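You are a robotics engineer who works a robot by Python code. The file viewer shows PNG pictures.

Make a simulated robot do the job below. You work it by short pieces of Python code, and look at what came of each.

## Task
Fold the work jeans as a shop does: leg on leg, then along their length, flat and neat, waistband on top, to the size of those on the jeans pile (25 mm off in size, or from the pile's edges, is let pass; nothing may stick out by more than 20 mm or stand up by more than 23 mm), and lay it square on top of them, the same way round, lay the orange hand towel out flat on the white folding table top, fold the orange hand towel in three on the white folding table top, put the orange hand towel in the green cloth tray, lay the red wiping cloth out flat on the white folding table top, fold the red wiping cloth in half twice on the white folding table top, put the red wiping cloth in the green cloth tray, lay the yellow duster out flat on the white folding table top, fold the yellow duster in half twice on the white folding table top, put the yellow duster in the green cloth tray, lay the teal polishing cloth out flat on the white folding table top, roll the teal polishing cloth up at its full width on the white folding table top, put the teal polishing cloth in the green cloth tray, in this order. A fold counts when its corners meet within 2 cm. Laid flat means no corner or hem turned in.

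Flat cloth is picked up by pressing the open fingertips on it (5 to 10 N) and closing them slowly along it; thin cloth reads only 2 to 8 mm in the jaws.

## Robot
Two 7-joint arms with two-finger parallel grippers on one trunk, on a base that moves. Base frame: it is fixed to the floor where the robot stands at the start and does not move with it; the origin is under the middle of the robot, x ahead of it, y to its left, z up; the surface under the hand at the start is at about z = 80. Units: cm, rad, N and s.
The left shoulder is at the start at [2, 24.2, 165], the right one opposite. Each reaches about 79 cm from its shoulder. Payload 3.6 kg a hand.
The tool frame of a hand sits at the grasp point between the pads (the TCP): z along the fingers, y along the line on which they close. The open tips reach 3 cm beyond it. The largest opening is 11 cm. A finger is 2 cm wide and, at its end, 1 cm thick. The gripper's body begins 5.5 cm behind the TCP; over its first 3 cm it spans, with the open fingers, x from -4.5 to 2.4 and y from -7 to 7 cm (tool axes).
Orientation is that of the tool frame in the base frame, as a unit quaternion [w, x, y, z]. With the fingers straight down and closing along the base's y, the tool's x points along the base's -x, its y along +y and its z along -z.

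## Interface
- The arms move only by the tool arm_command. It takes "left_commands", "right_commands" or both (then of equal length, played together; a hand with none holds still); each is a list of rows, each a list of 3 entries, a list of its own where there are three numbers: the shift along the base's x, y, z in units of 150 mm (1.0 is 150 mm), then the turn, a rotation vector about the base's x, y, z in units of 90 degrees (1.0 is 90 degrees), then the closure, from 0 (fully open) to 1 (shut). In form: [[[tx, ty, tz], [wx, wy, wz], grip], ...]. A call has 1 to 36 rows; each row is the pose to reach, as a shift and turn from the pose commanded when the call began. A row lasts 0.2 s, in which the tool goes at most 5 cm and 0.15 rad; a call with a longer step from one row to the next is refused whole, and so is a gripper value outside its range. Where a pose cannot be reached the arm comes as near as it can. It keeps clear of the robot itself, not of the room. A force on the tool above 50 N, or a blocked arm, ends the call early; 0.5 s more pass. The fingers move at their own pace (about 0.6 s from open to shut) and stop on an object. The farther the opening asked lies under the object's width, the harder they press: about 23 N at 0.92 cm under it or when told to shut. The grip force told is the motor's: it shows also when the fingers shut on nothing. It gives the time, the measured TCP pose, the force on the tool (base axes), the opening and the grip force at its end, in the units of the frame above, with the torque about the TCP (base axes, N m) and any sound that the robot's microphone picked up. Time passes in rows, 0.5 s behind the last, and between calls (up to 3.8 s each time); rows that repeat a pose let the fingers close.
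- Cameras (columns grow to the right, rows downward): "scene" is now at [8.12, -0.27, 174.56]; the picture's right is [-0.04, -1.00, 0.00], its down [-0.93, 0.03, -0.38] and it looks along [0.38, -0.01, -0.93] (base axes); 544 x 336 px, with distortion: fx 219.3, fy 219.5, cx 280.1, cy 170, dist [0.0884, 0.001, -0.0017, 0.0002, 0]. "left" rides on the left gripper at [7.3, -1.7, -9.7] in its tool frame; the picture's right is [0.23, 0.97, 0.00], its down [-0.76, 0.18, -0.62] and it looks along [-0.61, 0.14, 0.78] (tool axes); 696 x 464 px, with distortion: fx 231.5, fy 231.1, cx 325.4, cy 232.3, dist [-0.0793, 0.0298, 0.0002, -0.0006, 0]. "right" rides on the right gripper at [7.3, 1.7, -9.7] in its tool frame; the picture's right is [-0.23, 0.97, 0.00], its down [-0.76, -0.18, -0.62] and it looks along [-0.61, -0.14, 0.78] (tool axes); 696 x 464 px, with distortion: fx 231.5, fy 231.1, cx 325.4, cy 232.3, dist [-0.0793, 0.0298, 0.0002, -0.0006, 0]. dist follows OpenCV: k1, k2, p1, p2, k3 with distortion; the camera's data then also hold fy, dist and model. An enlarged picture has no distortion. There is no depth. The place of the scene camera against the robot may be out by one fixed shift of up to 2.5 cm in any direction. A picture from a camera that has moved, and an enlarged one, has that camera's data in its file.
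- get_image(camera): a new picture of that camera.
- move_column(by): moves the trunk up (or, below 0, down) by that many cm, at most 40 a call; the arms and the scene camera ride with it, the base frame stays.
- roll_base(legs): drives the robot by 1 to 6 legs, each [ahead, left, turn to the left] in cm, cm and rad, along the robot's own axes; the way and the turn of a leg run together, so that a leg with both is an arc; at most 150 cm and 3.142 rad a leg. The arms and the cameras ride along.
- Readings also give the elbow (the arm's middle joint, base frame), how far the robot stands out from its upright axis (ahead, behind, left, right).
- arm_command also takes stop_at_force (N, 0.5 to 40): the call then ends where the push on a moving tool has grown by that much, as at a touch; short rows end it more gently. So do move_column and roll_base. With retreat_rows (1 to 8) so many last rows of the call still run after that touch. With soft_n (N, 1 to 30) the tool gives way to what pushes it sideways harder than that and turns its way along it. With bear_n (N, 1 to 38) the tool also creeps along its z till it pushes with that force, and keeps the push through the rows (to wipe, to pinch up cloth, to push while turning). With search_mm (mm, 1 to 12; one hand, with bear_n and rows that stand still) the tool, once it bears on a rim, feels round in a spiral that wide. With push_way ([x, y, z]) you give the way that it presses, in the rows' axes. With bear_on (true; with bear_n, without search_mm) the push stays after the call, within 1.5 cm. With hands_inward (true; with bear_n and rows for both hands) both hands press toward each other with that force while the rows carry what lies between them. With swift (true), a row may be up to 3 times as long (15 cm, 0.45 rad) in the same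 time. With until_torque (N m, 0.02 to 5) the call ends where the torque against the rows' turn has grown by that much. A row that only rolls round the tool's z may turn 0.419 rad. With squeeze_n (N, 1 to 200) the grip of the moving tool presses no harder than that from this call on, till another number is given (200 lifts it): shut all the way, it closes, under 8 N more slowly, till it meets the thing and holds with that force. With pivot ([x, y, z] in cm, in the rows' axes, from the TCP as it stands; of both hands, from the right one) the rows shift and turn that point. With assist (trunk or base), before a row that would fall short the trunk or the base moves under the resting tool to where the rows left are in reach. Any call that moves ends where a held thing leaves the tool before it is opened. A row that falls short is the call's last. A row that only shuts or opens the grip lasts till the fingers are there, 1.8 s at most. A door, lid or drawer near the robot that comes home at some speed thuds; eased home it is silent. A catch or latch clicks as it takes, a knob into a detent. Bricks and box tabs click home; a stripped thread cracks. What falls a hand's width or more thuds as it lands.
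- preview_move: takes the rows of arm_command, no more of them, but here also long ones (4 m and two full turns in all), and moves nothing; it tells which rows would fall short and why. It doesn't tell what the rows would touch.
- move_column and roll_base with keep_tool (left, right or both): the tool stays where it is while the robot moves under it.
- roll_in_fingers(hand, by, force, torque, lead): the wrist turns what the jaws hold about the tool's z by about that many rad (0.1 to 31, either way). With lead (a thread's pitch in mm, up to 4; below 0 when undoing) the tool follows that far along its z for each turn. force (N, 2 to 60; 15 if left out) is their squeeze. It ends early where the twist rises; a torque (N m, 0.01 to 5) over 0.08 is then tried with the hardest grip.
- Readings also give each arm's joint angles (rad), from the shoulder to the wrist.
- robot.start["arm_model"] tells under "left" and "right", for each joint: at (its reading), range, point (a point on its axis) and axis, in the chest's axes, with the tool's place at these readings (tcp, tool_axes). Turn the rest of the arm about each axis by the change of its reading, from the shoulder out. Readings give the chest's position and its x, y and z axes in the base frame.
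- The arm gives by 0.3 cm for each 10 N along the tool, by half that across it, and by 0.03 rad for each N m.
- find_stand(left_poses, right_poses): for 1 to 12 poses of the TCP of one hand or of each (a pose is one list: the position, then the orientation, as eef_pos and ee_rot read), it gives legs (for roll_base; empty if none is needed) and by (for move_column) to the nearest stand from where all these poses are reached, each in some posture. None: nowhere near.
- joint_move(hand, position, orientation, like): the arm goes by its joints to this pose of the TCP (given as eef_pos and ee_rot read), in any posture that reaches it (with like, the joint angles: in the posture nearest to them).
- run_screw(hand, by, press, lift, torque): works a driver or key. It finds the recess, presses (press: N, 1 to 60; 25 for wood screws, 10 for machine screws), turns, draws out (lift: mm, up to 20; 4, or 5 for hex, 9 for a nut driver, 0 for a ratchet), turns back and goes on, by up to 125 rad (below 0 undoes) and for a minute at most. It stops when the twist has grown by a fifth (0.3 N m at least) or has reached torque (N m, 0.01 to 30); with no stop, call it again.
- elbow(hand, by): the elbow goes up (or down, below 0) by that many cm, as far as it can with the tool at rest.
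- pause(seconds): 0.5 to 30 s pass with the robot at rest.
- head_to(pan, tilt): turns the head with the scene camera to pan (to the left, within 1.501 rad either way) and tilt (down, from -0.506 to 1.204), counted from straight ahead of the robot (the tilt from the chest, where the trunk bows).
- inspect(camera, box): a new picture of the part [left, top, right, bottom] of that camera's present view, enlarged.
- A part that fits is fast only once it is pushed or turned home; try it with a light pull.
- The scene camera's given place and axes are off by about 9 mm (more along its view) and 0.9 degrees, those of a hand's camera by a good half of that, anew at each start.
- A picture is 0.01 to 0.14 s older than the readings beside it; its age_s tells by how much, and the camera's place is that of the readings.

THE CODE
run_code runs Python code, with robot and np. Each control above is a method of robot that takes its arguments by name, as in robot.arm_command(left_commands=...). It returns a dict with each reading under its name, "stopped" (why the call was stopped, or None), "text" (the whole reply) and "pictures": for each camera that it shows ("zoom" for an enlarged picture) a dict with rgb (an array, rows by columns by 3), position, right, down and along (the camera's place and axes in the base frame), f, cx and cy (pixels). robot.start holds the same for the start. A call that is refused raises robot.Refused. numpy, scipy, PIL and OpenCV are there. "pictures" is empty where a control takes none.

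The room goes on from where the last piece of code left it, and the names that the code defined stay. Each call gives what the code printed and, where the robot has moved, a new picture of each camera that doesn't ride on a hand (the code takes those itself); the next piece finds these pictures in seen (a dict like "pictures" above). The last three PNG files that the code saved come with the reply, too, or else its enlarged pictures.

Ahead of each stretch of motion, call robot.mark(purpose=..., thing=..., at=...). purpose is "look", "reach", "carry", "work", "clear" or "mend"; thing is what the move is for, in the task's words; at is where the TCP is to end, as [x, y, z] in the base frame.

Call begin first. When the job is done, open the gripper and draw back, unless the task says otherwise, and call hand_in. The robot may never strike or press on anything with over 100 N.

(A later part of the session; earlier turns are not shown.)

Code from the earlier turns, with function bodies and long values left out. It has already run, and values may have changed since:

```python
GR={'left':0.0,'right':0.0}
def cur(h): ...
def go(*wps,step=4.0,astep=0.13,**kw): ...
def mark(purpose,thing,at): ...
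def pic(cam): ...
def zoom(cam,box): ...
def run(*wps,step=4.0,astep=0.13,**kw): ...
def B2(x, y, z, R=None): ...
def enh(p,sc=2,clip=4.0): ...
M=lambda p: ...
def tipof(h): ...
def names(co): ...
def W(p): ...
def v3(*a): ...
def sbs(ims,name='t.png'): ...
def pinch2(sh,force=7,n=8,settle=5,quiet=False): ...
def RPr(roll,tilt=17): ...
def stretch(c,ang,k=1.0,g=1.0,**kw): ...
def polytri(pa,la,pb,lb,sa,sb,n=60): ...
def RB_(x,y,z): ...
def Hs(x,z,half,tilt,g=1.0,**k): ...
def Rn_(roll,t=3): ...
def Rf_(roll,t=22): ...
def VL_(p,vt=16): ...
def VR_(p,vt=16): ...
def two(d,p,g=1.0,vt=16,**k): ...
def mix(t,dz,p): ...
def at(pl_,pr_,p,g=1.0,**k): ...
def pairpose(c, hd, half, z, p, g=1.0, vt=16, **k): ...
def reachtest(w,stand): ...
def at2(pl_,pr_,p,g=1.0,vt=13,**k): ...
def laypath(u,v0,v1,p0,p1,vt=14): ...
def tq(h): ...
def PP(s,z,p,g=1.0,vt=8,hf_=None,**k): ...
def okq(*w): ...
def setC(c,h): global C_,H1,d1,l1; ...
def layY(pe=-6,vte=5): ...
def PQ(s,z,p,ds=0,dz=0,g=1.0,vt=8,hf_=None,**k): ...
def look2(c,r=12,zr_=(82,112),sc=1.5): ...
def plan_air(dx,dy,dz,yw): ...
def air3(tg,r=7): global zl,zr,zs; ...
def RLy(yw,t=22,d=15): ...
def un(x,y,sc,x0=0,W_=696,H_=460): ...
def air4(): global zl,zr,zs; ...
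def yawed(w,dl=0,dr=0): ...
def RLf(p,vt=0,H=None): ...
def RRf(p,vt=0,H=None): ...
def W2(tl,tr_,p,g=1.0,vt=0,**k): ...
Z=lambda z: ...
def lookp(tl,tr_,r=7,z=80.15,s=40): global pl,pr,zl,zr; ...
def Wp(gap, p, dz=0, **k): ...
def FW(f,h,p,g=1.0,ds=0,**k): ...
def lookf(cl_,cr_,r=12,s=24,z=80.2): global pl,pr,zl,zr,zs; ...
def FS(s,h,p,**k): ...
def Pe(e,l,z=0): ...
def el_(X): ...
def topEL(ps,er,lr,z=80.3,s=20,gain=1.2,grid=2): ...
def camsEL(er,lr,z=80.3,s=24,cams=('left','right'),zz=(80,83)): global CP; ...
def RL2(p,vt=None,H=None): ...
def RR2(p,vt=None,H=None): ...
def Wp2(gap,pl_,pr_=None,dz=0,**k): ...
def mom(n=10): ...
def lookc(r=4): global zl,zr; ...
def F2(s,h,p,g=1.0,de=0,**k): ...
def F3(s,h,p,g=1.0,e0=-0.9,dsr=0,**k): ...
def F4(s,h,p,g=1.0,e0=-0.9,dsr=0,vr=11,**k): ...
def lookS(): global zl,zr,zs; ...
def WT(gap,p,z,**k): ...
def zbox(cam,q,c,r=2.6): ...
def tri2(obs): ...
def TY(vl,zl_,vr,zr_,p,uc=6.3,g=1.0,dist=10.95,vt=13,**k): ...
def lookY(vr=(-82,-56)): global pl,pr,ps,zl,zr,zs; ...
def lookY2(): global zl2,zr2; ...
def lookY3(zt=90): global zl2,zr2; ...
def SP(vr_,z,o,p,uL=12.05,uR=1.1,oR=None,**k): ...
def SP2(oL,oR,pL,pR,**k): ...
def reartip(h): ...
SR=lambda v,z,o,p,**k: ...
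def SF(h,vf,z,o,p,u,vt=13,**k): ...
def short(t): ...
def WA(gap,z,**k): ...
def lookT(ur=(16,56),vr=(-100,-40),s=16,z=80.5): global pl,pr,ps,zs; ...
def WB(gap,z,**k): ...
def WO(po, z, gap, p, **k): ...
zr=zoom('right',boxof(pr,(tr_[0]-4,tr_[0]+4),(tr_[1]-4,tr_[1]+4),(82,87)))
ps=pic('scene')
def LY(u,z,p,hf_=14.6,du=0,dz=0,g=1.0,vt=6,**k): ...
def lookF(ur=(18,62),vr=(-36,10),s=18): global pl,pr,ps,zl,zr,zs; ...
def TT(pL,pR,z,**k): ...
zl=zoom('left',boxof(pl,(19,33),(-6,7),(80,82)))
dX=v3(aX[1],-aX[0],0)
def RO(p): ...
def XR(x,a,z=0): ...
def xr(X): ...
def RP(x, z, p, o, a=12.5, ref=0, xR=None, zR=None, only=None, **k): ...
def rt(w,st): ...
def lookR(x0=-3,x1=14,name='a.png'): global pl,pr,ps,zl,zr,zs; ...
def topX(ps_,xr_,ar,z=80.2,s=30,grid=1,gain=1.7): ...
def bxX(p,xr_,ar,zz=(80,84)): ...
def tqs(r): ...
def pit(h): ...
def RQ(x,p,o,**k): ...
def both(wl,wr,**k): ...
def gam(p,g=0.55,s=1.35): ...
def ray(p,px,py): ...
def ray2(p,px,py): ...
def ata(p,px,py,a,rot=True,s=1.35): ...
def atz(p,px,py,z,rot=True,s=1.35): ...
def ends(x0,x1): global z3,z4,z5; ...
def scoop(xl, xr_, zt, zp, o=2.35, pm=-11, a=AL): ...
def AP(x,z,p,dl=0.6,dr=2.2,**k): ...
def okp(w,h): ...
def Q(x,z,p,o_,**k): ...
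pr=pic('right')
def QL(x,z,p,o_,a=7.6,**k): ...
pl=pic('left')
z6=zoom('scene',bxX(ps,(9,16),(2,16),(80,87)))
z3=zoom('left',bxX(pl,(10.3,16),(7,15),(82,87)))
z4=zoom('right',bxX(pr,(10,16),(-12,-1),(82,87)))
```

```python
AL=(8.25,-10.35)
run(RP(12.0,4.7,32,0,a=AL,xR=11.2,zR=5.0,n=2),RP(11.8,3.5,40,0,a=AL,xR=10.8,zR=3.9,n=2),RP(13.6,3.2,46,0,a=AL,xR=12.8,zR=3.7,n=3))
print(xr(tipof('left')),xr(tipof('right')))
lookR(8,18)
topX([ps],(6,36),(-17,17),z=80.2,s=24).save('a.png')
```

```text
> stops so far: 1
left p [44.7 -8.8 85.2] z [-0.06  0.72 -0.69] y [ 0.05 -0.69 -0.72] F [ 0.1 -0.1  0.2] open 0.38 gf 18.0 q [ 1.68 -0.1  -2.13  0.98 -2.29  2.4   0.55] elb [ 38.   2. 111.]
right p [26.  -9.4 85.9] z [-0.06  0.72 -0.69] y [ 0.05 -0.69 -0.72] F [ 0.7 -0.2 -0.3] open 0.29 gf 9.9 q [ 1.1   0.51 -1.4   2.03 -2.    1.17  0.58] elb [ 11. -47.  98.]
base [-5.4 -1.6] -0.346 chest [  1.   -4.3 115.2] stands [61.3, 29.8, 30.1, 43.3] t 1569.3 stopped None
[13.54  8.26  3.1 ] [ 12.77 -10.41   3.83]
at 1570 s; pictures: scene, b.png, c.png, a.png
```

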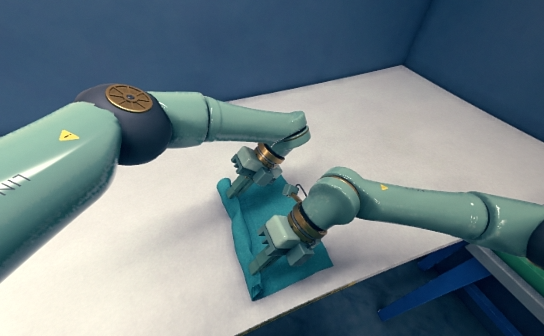

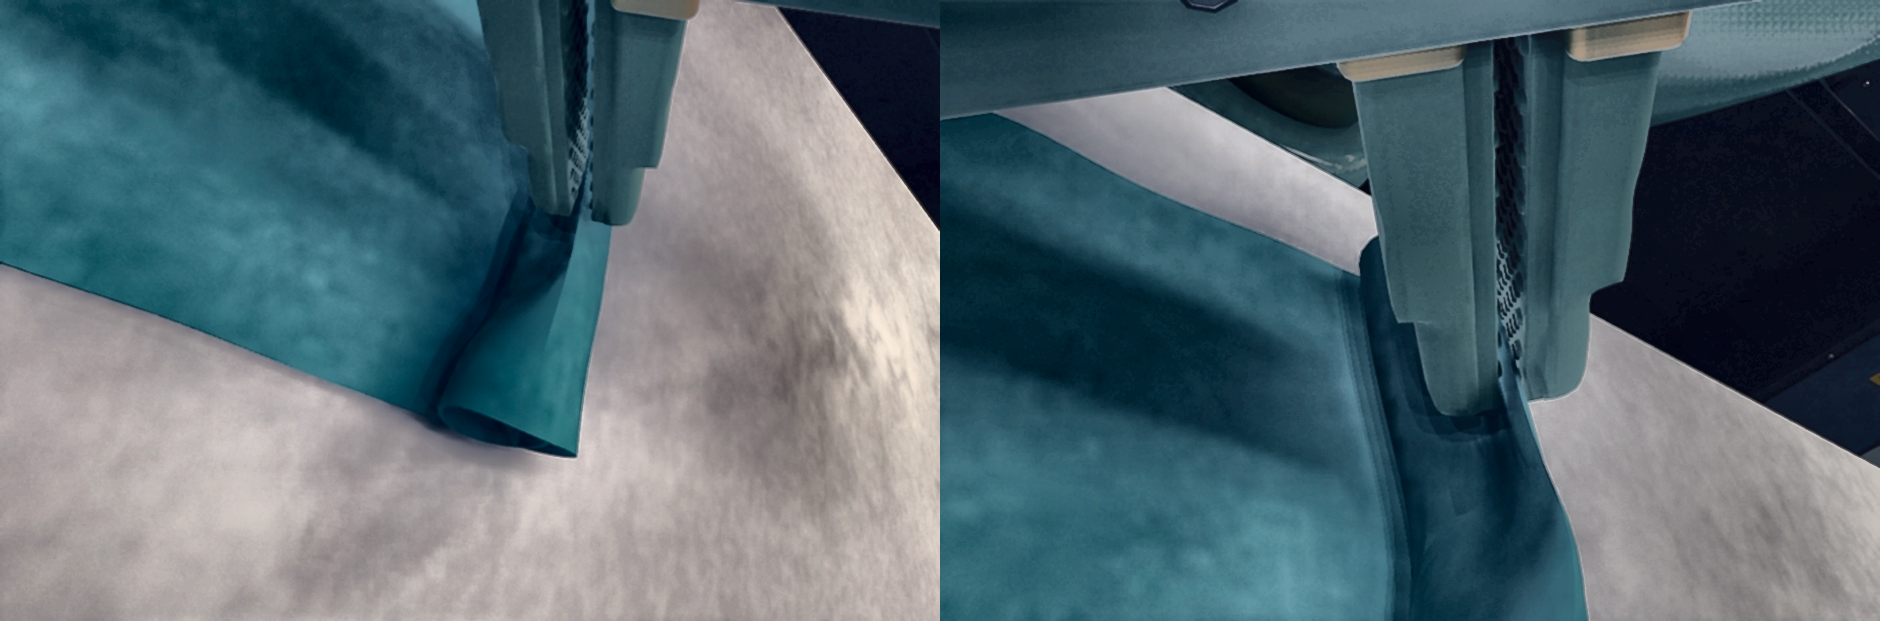

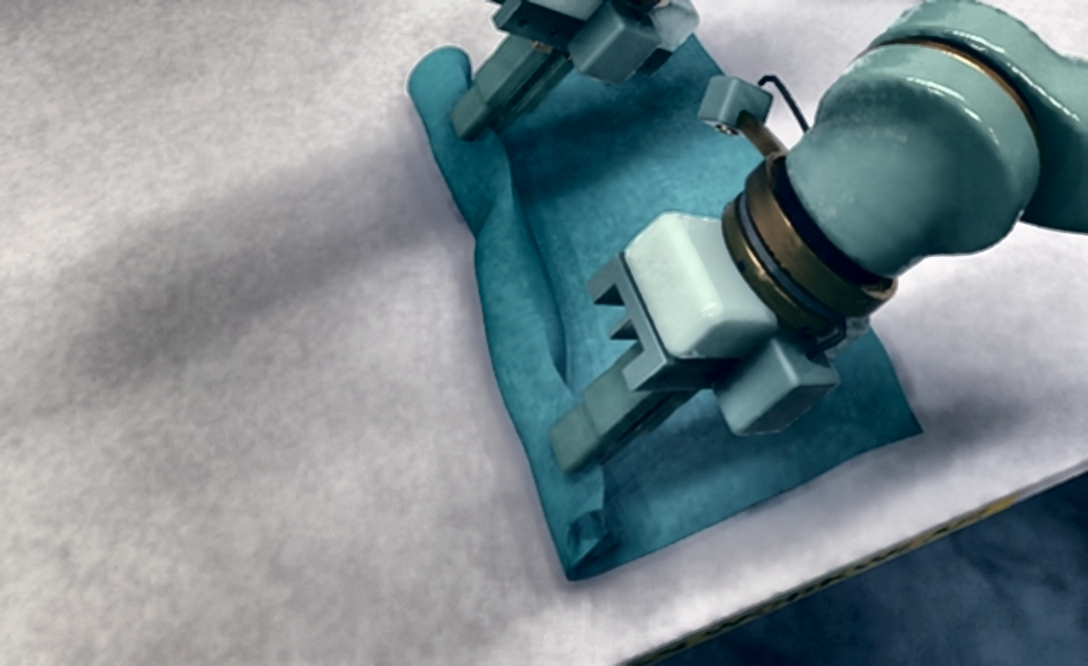

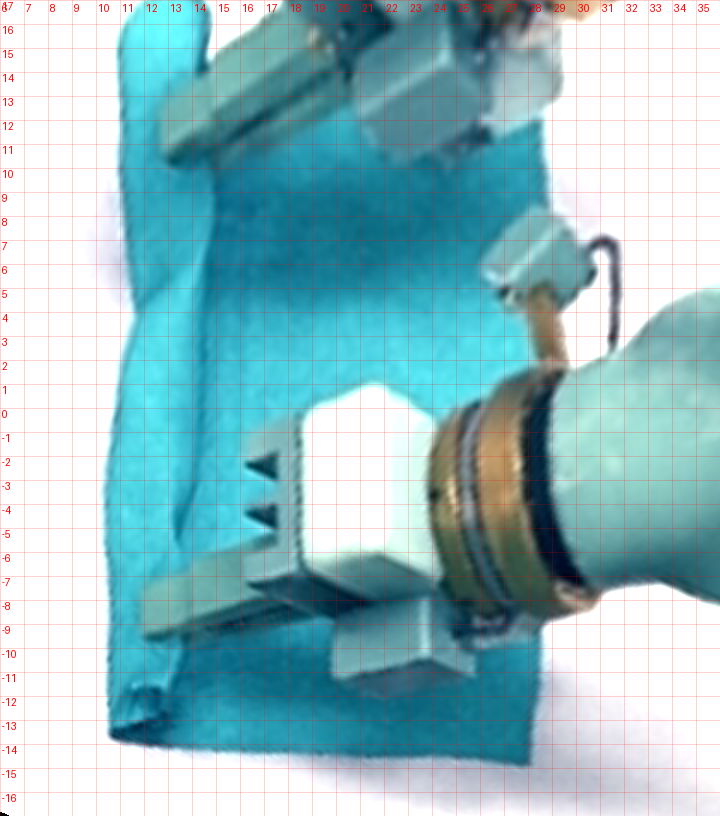

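```python
AL=(8.3,-10.45)
run(RP(15.3,2.9,46,0,a=AL,xR=14.8,zR=3.3,n=2),RP(16.6,1.9,46,0,a=AL,xR=16.4,zR=2.0,n=3))
print(xr(tipof('left')),xr(tipof('right')))
lookR(9,20)
topX([ps],(6,36),(-17,17),z=80.2,s=24).save('a.png')
```

```text
> stops so far: 1
left p [ 44.8 -12.1  83.9] z [-0.05  0.72 -0.69] y [ 0.05 -0.69 -0.72] F [-0.4  0.1  0.8] open 0.4 gf 18.5 q [ 1.62 -0.25 -2.2   0.7  -2.28  2.4   0.43] elb [ 35.  -1. 109.]
right p [ 26.3 -13.   83.8] z [-0.05  0.72 -0.7 ] y [ 0.05 -0.69 -0.72] F [-0.4 -0.4  0.1] open 0.29 gf 8.6 q [ 1.07  0.61 -1.4   2.   -1.92  1.15  0.43] elb [  9. -50.  98.]
base [-5.4 -1.6] -0.346 chest [  1.   -4.3 115.2] stands [62.6, 29.8, 30.7, 46.1] t 1571.3 stopped None
[16.8   8.17  1.86] [ 16.41 -10.43   1.66]
at 1572 s; pictures: scene, b.png, c.png, a.png
```

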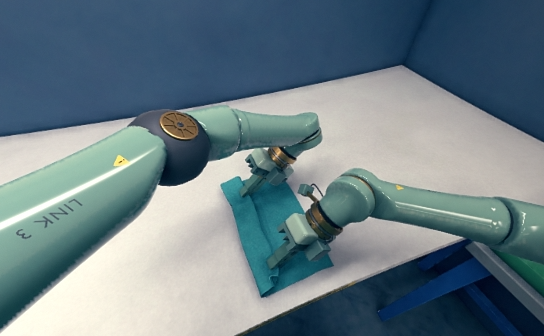

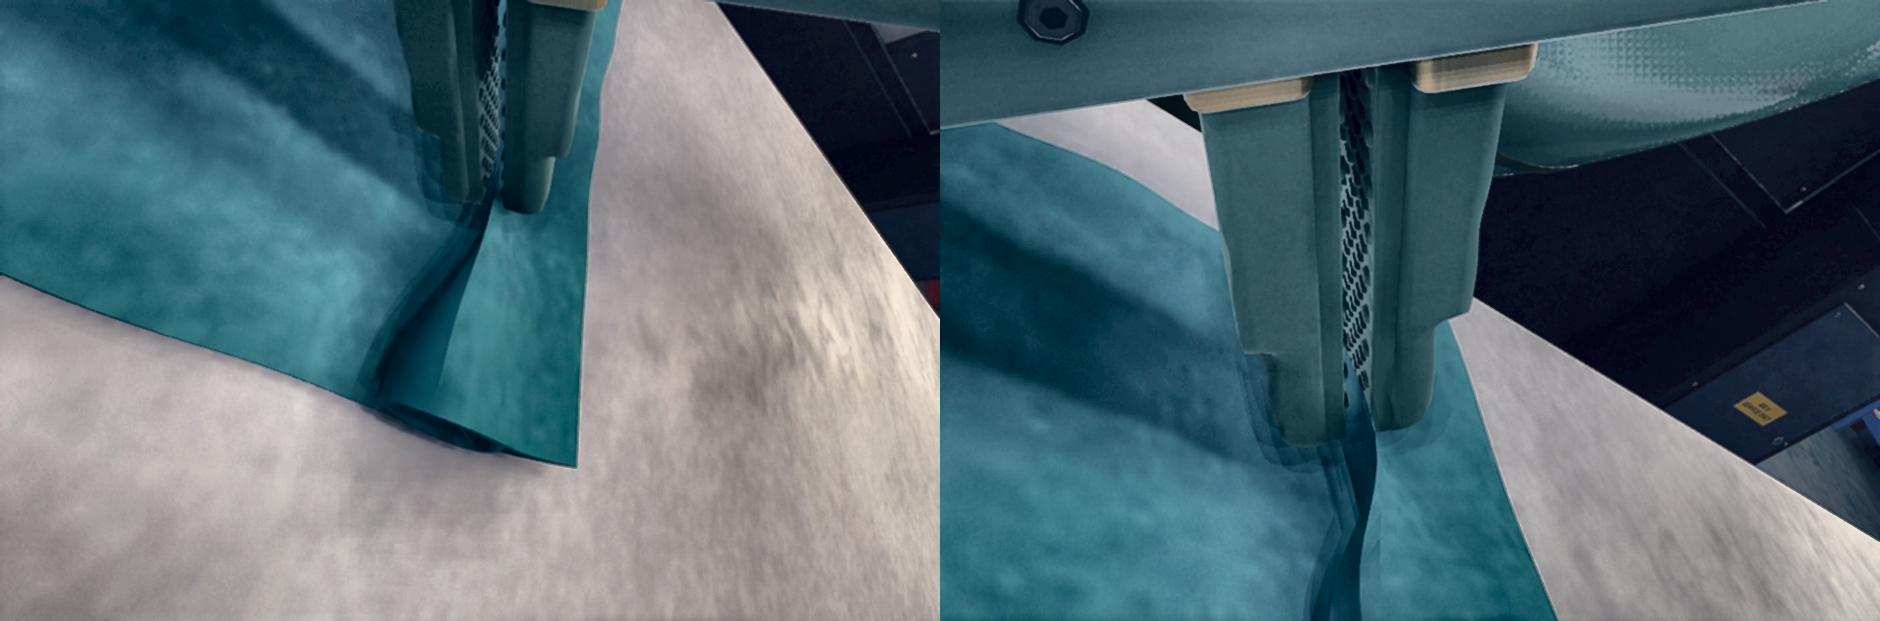

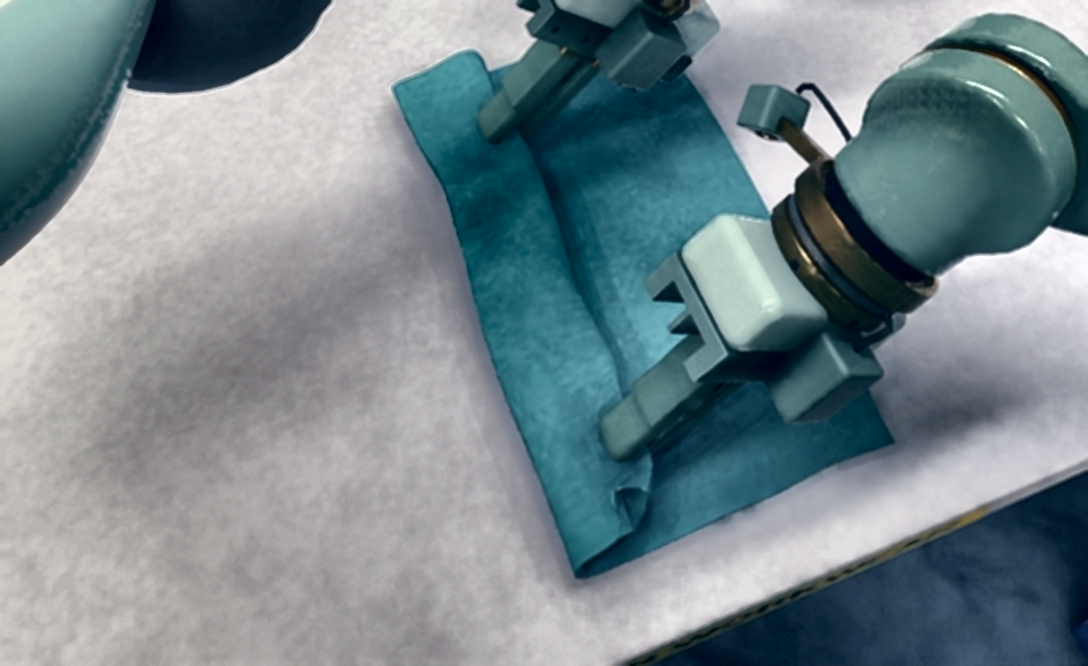

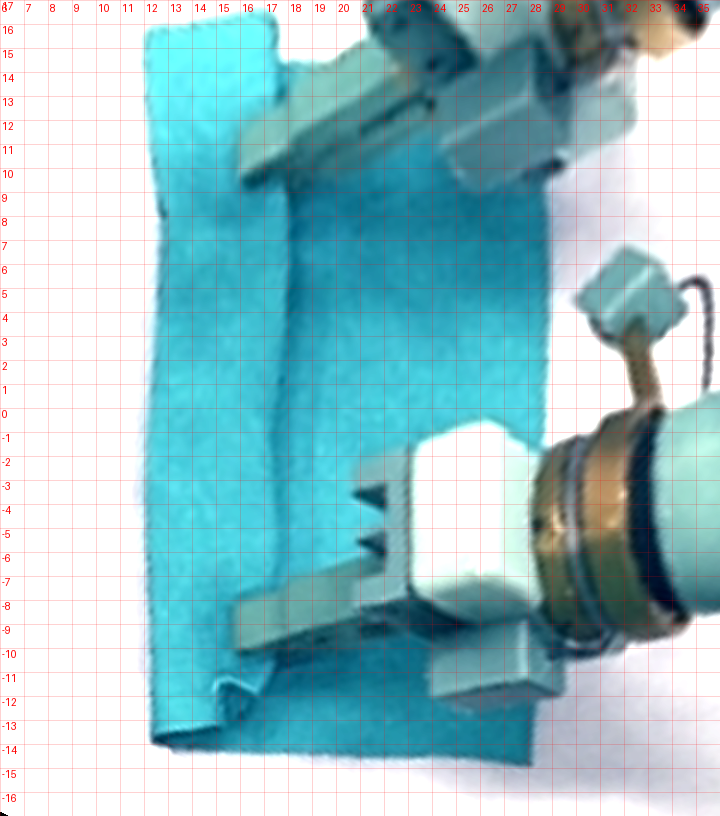

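```python
mark('clear','teal polishing cloth',XR(20,10,88))
AL=(8.25,-10.45)
run(RP(16.0,1.5,47,0,a=AL,xR=15.7,zR=1.5,n=2),RP(16.15,1.35,47,1.5,a=AL,ref=1,xR=15.8,zR=1.4,n=3),RP(17.6,2.7,44,1.5,a=AL,ref=1,xR=17.3,n=2),RP(19.5,5.0,24,2.4,a=(9.8,-10.8),ref=1,n=3))
lookR(9,21)
ends(11,19)
topX([ps],(6,36),(-17,17),z=80.2,s=24).save('a.png')
```

```text
> stops so far: 1
left p [ 46.6 -12.2  88.2] z [-0.03  0.4  -0.91] y [ 0.06 -0.91 -0.41] F [-0.5  0.5 -0.1] open 2.42 gf 0.1 q [ 1.71  0.09 -1.83  1.18 -2.27  2.14  0.76] elb [ 40.   7. 113.]
right p [ 25.9 -14.1  88.3] z [-0.03  0.4  -0.92] y [ 0.06 -0.91 -0.4 ] F [0.  0.  0.1] open 2.41 gf 0.1 q [ 1.38  0.5  -1.51  2.15 -2.19  1.49  0.76] elb [ 16. -48. 105.]
base [-5.4 -1.6] -0.346 chest [  1.   -4.3 115.2] stands [62.9, 29.8, 31.5, 42.4] t 1574.9 stopped None
[21.78 17.51 17.57] [25.4  -3.02 17.17] [ 11.27 -24.39  48.27]
at 1575 s; pictures: scene, b.png, c.png, a.png
```

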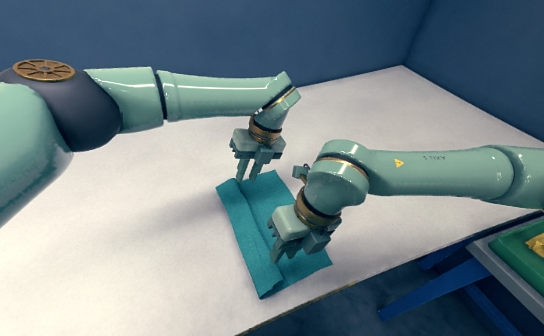

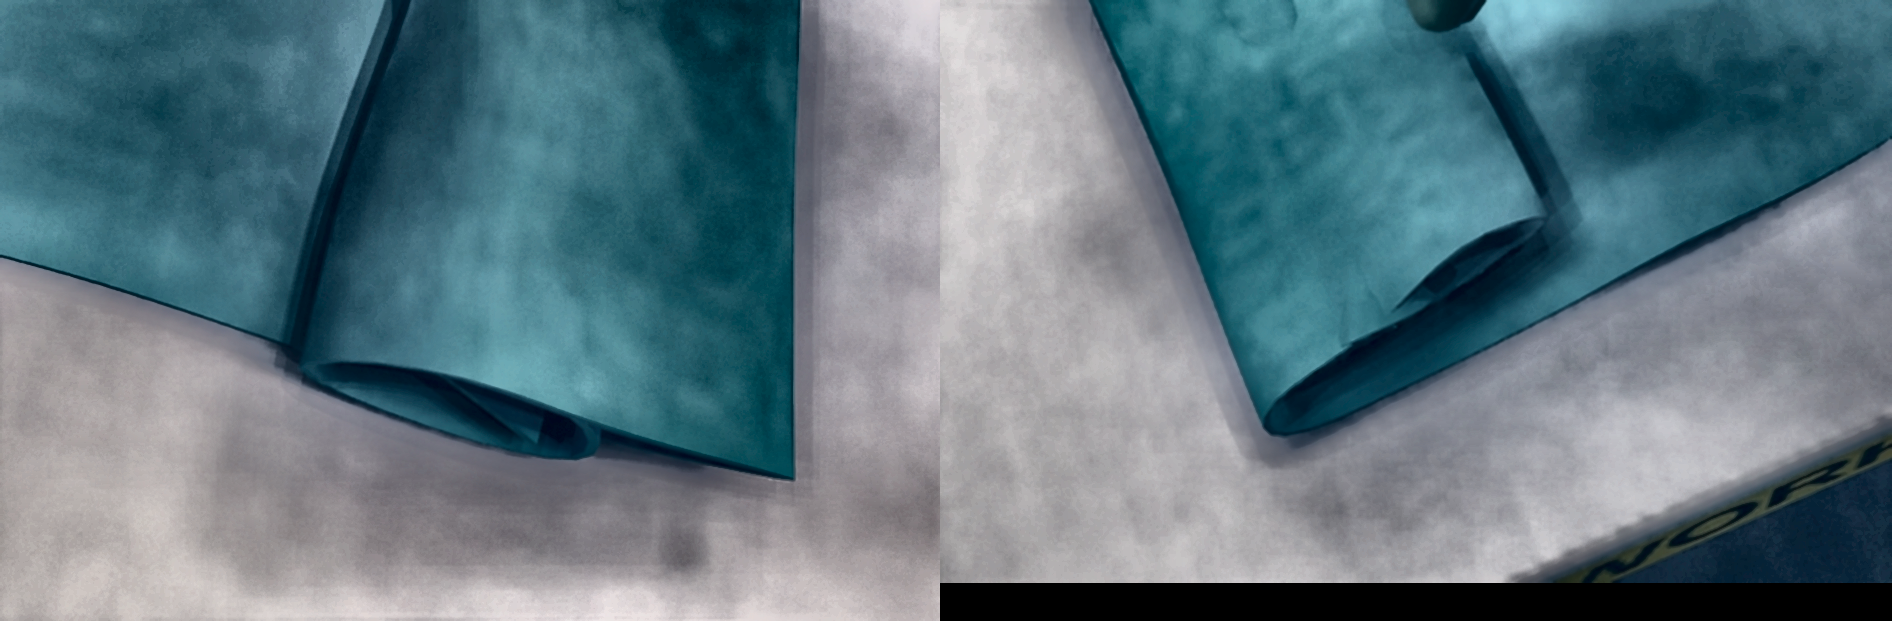

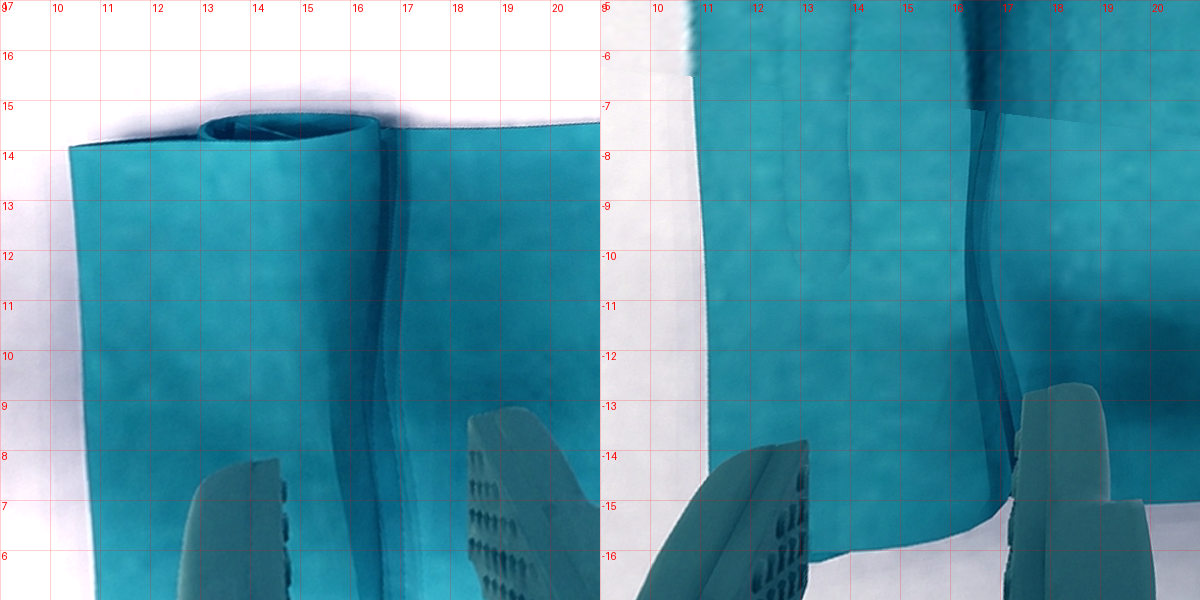

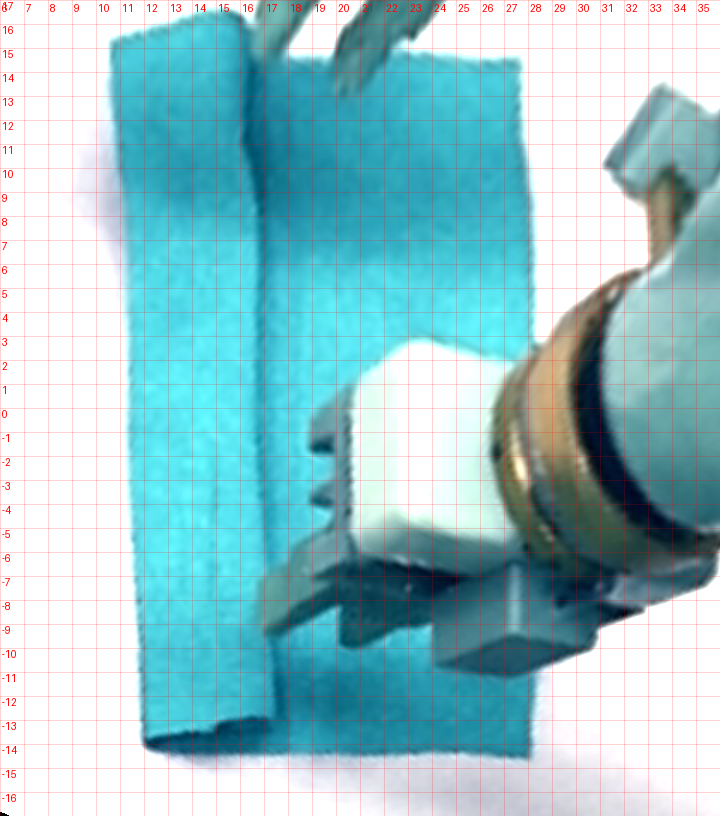

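```python
mark('work','teal polishing cloth',XR(16.7,8.7,83.3))
AL=(8.7,-8.7)
run(RP(19.2,3.0,10,0.6,a=AL,ref=1,n=2),RP(18.85,0.5,4,0.5,a=AL,ref=1,xR=19.0,n=3))
r=go(RP(18.85,0.48,4,0.5,a=AL,ref=1,xR=19.0,n=3),RP(18.85,0.48,2.3,4.35,a=AL,ref=1,xR=19.0,n=9),bear_n=4,push_way=[0,0,-1])
print(xr(tipof('left')),xr(tipof('right')))
lookR(7,19)
sbs([topX([pl,zl],(7,19),(3,17),z=80.6,s=45),topX([pr,zr],(7,19),(-17,-3),z=80.6,s=45)],'c.png')
topX([ps],(6,36),(-17,17),z=80.2,s=24).save('a.png')
```

```text
> stops so far: 1
left p [ 45.4 -12.1  83.6] z [-0.    0.07 -1.  ] y [ 0.07 -0.99 -0.07] F [ 0.2 -0.1  0. ] open 0.68 gf 0.1 q [ 1.49  0.34 -1.6   1.49 -2.38  1.82  1.03] elb [ 41.  15. 107.]
right p [ 28.1 -13.2  83.6] z [-0.    0.07 -1.  ] y [ 0.07 -0.99 -0.07] F [ 0.4 -0.   0.2] open 0.61 gf 0.1 q [ 1.49  0.25 -1.73  1.97 -2.38  1.67  0.83] elb [ 21. -42. 107.]
base [-5.4 -1.6] -0.346 chest [  1.1  -4.2 115.2] stands [59.9, 29.8, 38.0, 34.9] t 1576.4 stopped None
  > stops so far: 1
left p [45.3 -9.9 83.2] z [-0.    0.04 -1.  ] y [ 0.08 -1.   -0.04] F [ 0.4 -1.1  3.9] open 4.39 gf 0.2 q [ 1.47  0.43 -1.59  1.59 -2.39  1.79  1.05] elb [ 41.  17. 107.]
right p [ 27.8 -11.3  83.3] z [-0.01  0.04 -1.  ] y [ 0.07 -1.   -0.04] F [ 0.2 -0.7  3.8] open 4.33 gf 0.1 q [ 1.49  0.17 -1.75  1.93 -2.4   1.7   0.87] elb [ 22. -40. 107.]
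base [-5.4 -1.6] -0.348 chest [  1.   -4.2 115.2] stands [58.8, 29.8, 40.6, 32.7] t 1579.2 stopped None
[16.76  8.73  0.21] [16.85 -8.74  0.33]
at 1579 s; pictures: scene, b.png, c.png, a.png
```

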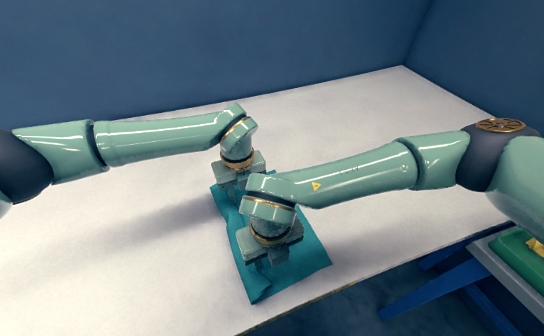

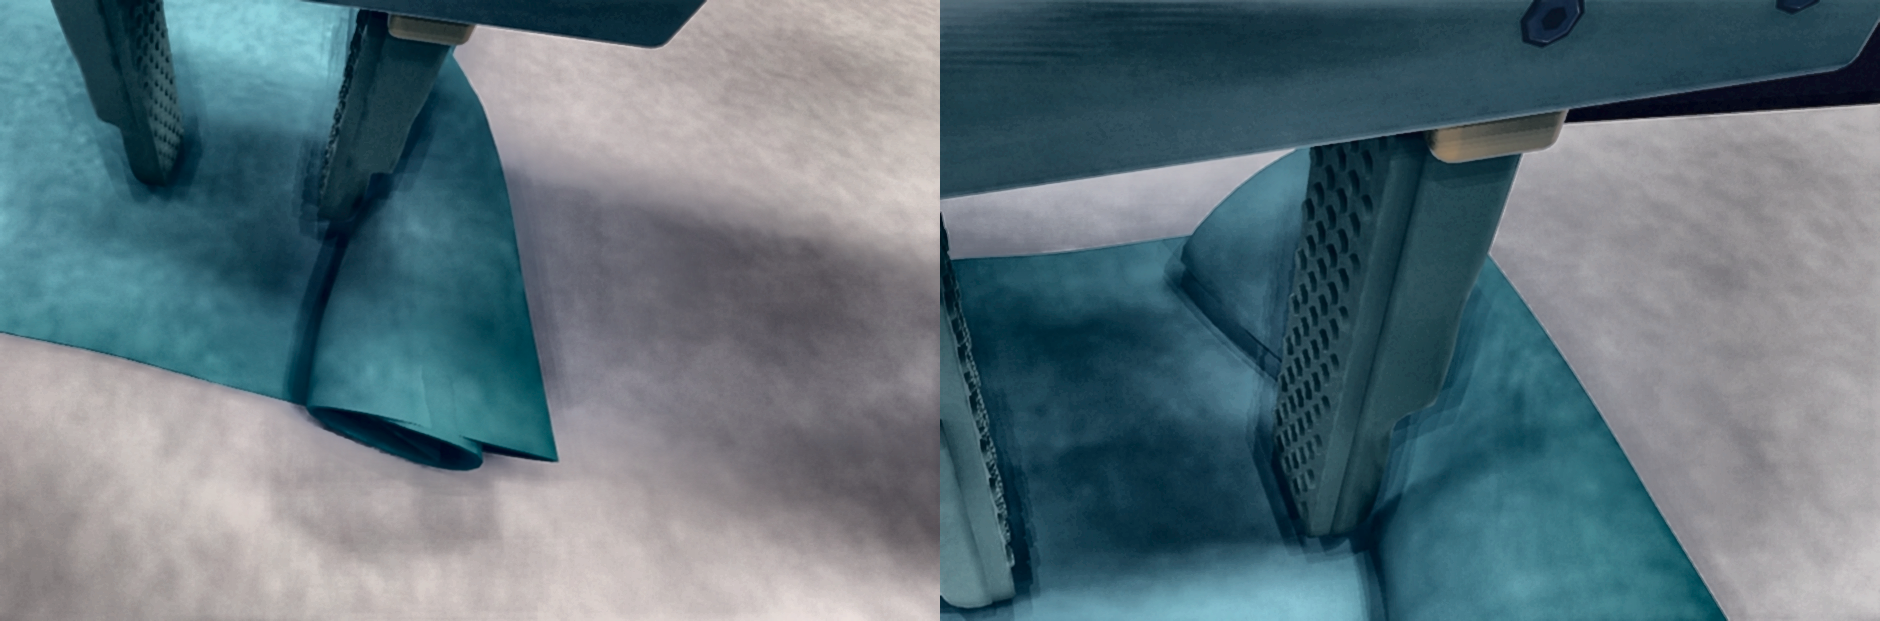

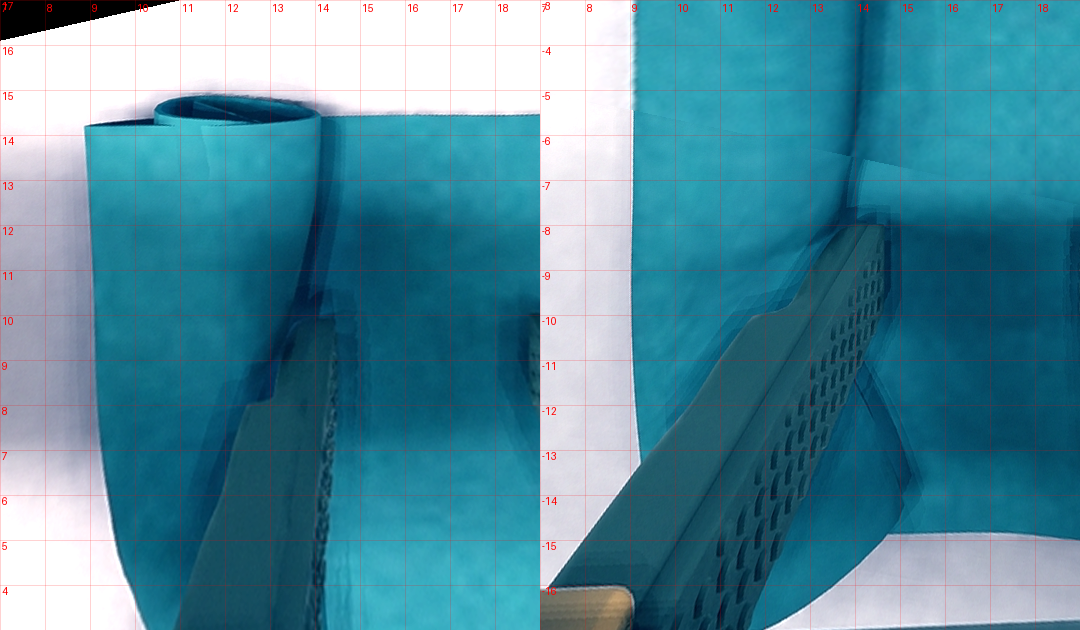

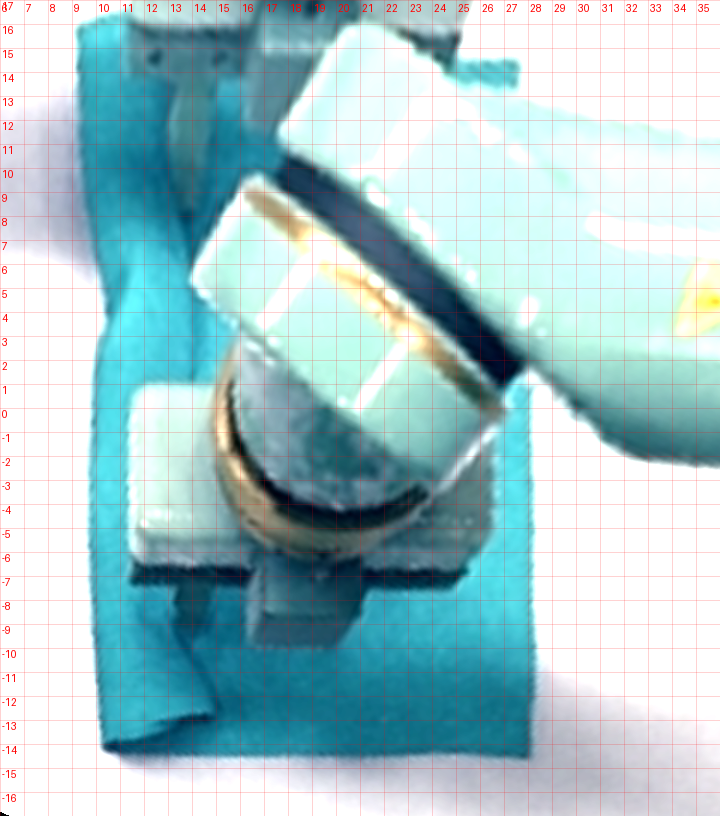

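```python
mark('reach','teal polishing cloth',XR(26.3,12,85.5))
run(RP(19.3,1.2,3,3.9,a=AL,ref=1,n=1),RP(21.5,3.6,2,3.4,a=(9.8,-9.8),ref=1,n=2),RP(27.5,3.2,0,3.1,a=(12.0,-12.4),ref=1,n=3))
lookR(8,30)
sbs([topX([pl,zl],(7,30),(5,17),z=80.2,s=40),topX([pr,zr],(7,30),(-17,-5),z=80.2,s=40)],'c.png')
topX([ps],(6,36),(-17,17),z=80.2,s=24).save('a.png')
```

```text
> stops so far: 1
left p [ 49.  -18.7  86.2] z [-0.    0.01 -1.  ] y [ 0.07 -1.   -0.01] F [ 0.3  1.  -0.1] open 3.06 gf 0.0 q [ 1.54  0.14 -1.56  1.15 -2.31  1.78  0.88] elb [ 40.   9. 108.]
right p [ 25.  -20.6  85.9] z [-0. -0. -1.] y [ 0.08 -1.    0.  ] F [ 0.9 -0.5 -0.6] open 3.1 gf 0.1 q [ 1.59  0.46 -1.77  2.19 -2.38  1.73  0.8 ] elb [ 17. -48. 110.]
base [-5.4 -1.6] -0.346 chest [  1.1  -4.3 115.2] stands [65.2, 29.8, 32.2, 41.8] t 1581.2 stopped None
at 1581 s; pictures: scene, b.png, c.png, a.png
```

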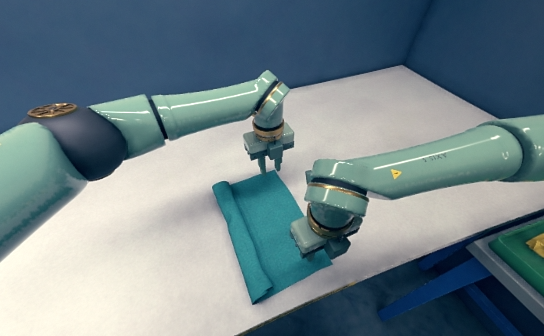

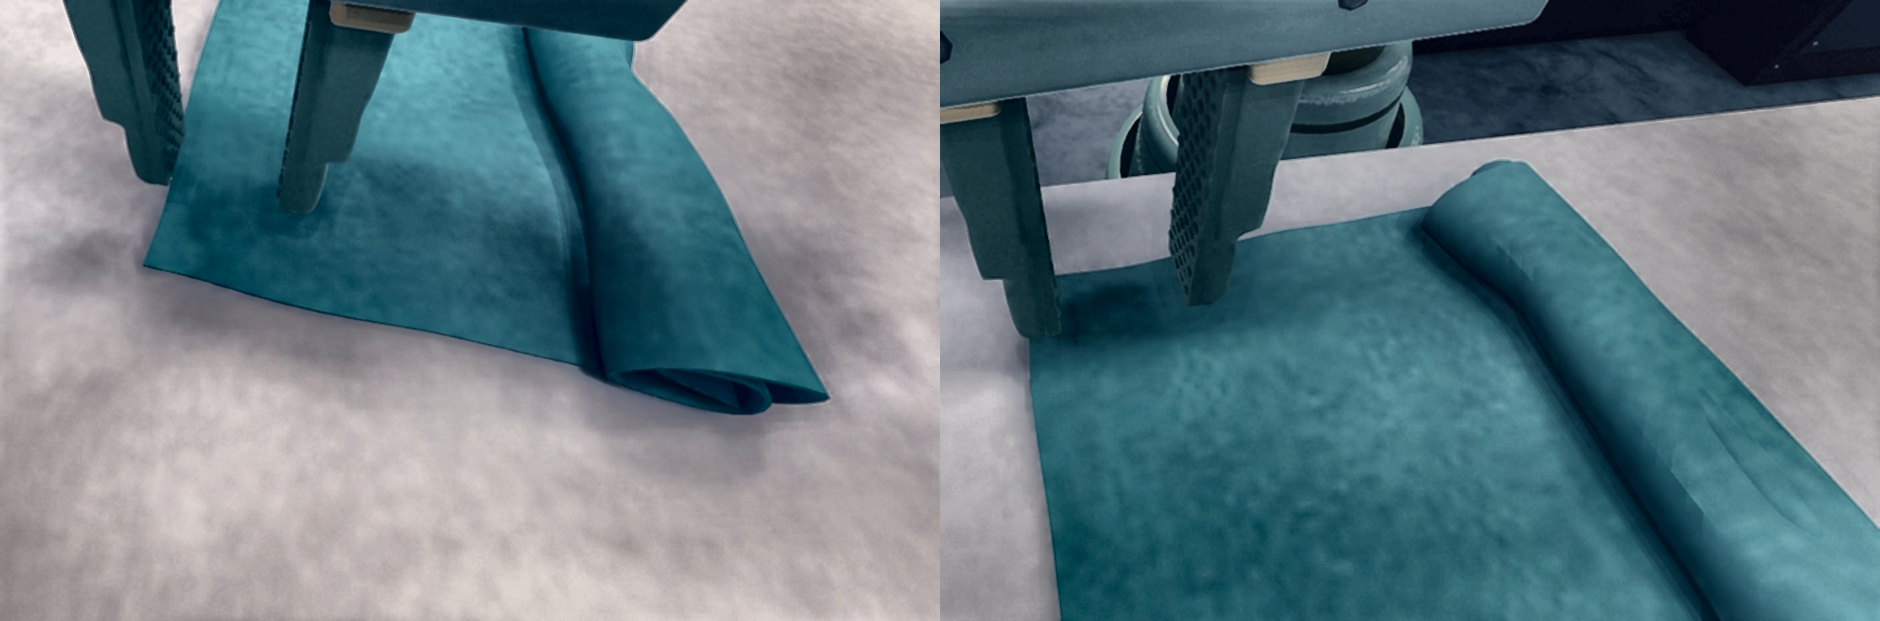

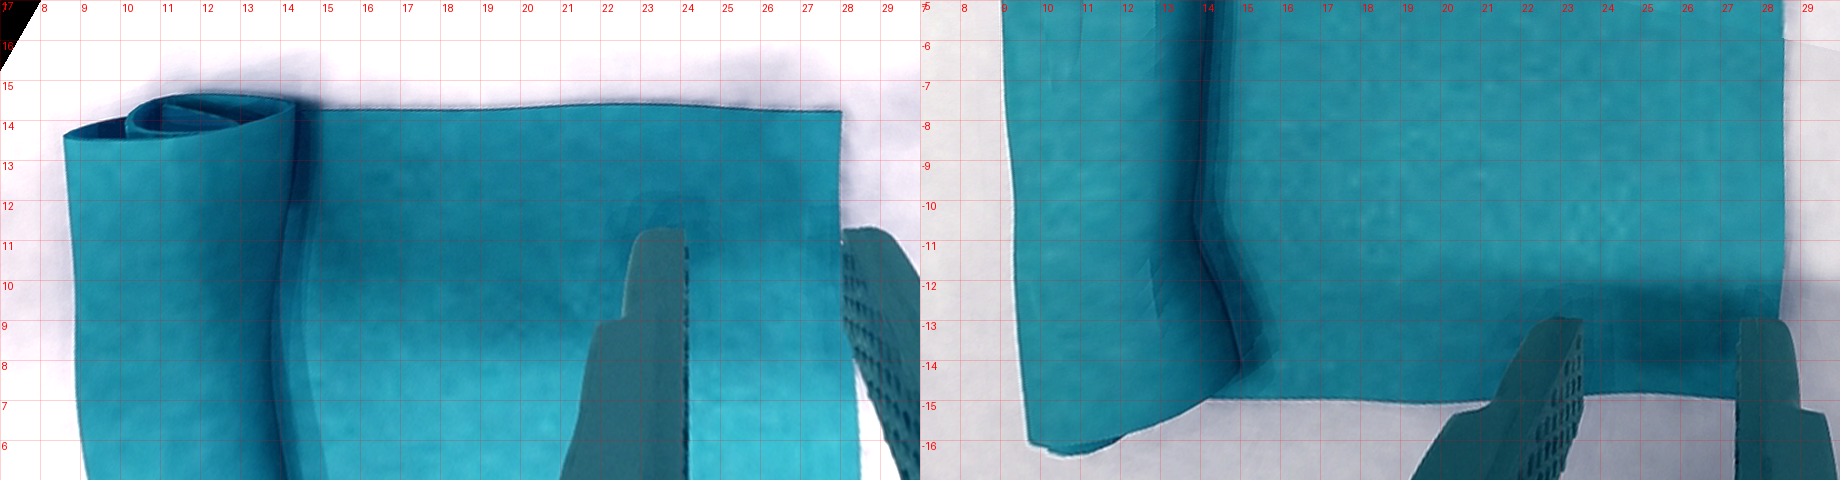

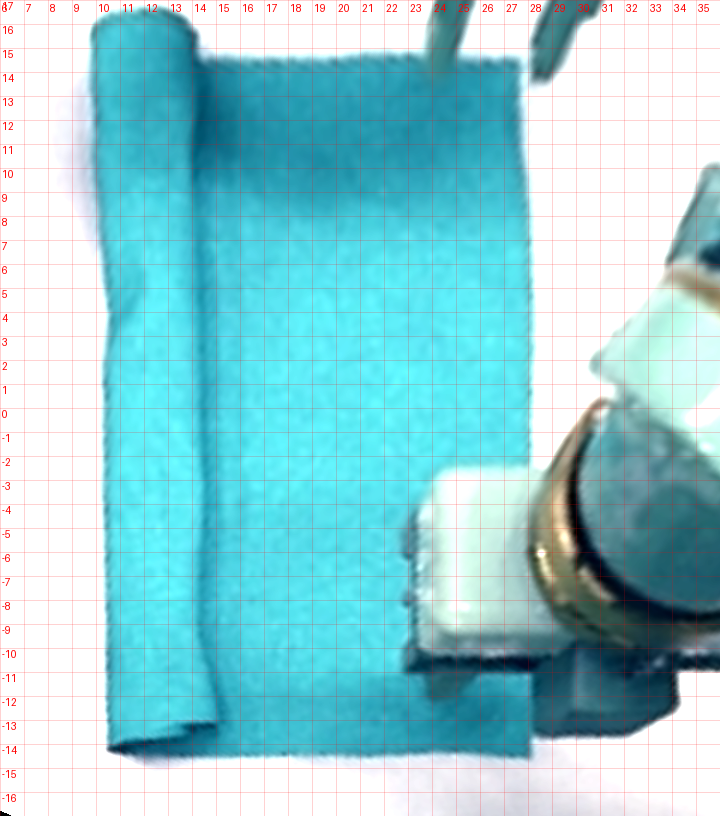

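```python
AL=(12.2,-12.8)
mark('reach','teal polishing cloth',XR(24.7,12.2,83.2))
run(RP(27.5,0.7,0,3.0,a=AL,ref=1,xR=27.9,n=2))
sl,sr=cur('left'),cur('right')
print(xr(tipof('left')),xr(tipof('right')))
pl=pic('left'); pr=pic('right')
sbs([topX([pl],(22,31),(9,17),z=80.2,s=60),topX([pr],(22,31),(-17,-9),z=80.2,s=60)],'c.png')
```

```text
> stops so far: 1
left p [ 49.5 -18.9  83.6] z [ 0. -0. -1.] y [ 0.07 -1.    0.  ] F [-0.1 -0.4 -0.1] open 3.06 gf 0.2 q [ 1.5   0.12 -1.56  1.09 -2.32  1.72  0.87] elb [ 40.   8. 107.]
right p [ 24.3 -20.9  83.8] z [ 0.    0.01 -1.  ] y [ 0.07 -1.   -0.01] F [-0.  -0.1 -0.2] open 2.96 gf 0.0 q [ 1.54  0.48 -1.81  2.19 -2.43  1.69  0.82] elb [ 17. -48. 108.]
base [-5.4 -1.6] -0.346 chest [  1.1  -4.2 115.2] stands [65.7, 29.8, 31.6, 42.5] t 1582.1 stopped None
[26.14 12.3   0.61] [ 26.23 -12.98   0.78]
at 1582 s; pictures: scene, c.png
```

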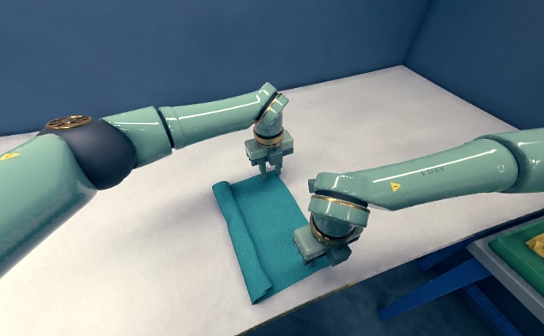

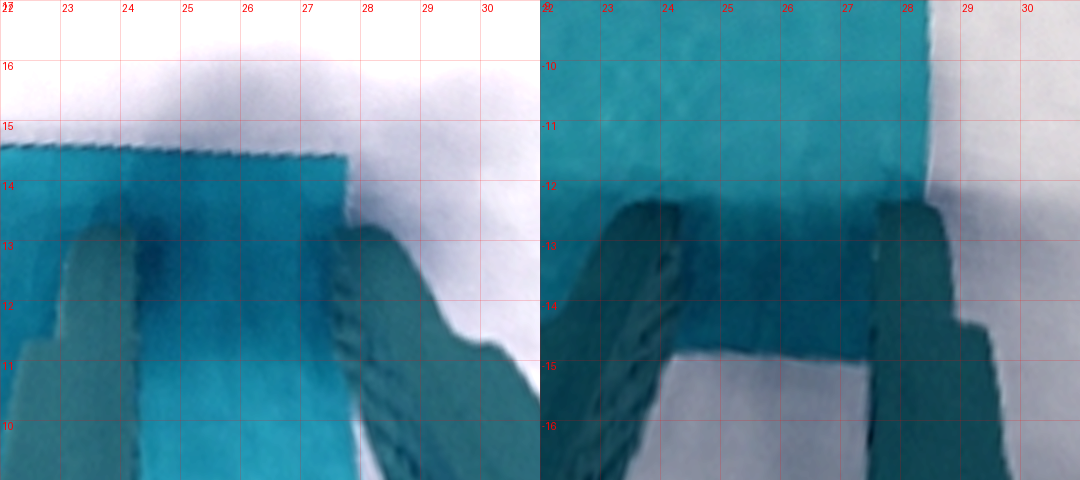

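```python
mark('work','teal polishing cloth',XR(22.5,12.2,87))
sl,sr=cur('left'),cur('right')
w1=dict(left=(sl[0]-0.35*dX,sl[1],GR['left']),right=(sr[0]+0.1*dX,sr[1],GR['right']),n=5)
w2=dict(left=(sl[0]-1.7*dX,sl[1],1.0),right=(sr[0]-1.25*dX,sr[1],1.0),n=8)
r=go(w1,w2,dict(w2,n=1),bear_n=7)
print(xr(tipof('left')),xr(tipof('right')))
AL=(12.3,-12.95)
run(RP(24.3,1.5,-3,0,a=AL,xR=24.8,n=2),RP(23.0,3.8,-12,0,a=AL,xR=23.5,n=3))
lookR(17,28)
```

```text
> stops so far: 1
left p [ 49.5 -17.1  83.1] z [ 0.   -0.01 -1.  ] y [ 0.07 -1.    0.01] F [-1.2 -1.7  7. ] open 1.14 gf 22.9 q [ 1.48  0.18 -1.56  1.17 -2.33  1.71  0.9 ] elb [ 40.  10. 107.]
right p [ 24.3 -19.7  83.1] z [ 0.01  0.   -1.  ] y [ 0.07 -1.   -0.  ] F [ 1.4 -1.7  8.3] open 1.04 gf 21.8 q [ 1.53  0.44 -1.81  2.17 -2.46  1.69  0.85] elb [ 17. -47. 108.]
base [-5.4 -1.6] -0.346 chest [  0.9  -4.1 115.2] stands [65.0, 29.8, 33.5, 41.2] t 1585.3 stopped None
[24.41 12.43  0.13] [ 25.07 -12.85   0.11]
  > stops so far: 1
left p [ 49.  -15.   86.4] z [ 0.01 -0.2  -0.98] y [ 0.07 -0.98  0.2 ] F [-0.8  0.5  0.7] open 0.3 gf 4.0 q [ 1.45  0.39 -1.44  1.46 -2.31  1.61  0.99] elb [ 41.  17. 106.]
right p [ 24.  -17.5  86.8] z [ 0.01 -0.2  -0.98] y [ 0.07 -0.98  0.21] F [ 1.7 -0.  -0.5] open 0.3 gf 3.5 q [ 1.67  0.22 -1.84  2.15 -2.43  1.93  0.92] elb [ 22. -42. 112.]
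base [-5.4 -1.6] -0.346 chest [  0.9  -4.2 115.2] stands [63.1, 29.8, 40.3, 35.0] t 1586.9 stopped None
at 1587 s; pictures: scene, b.png, c.png
```

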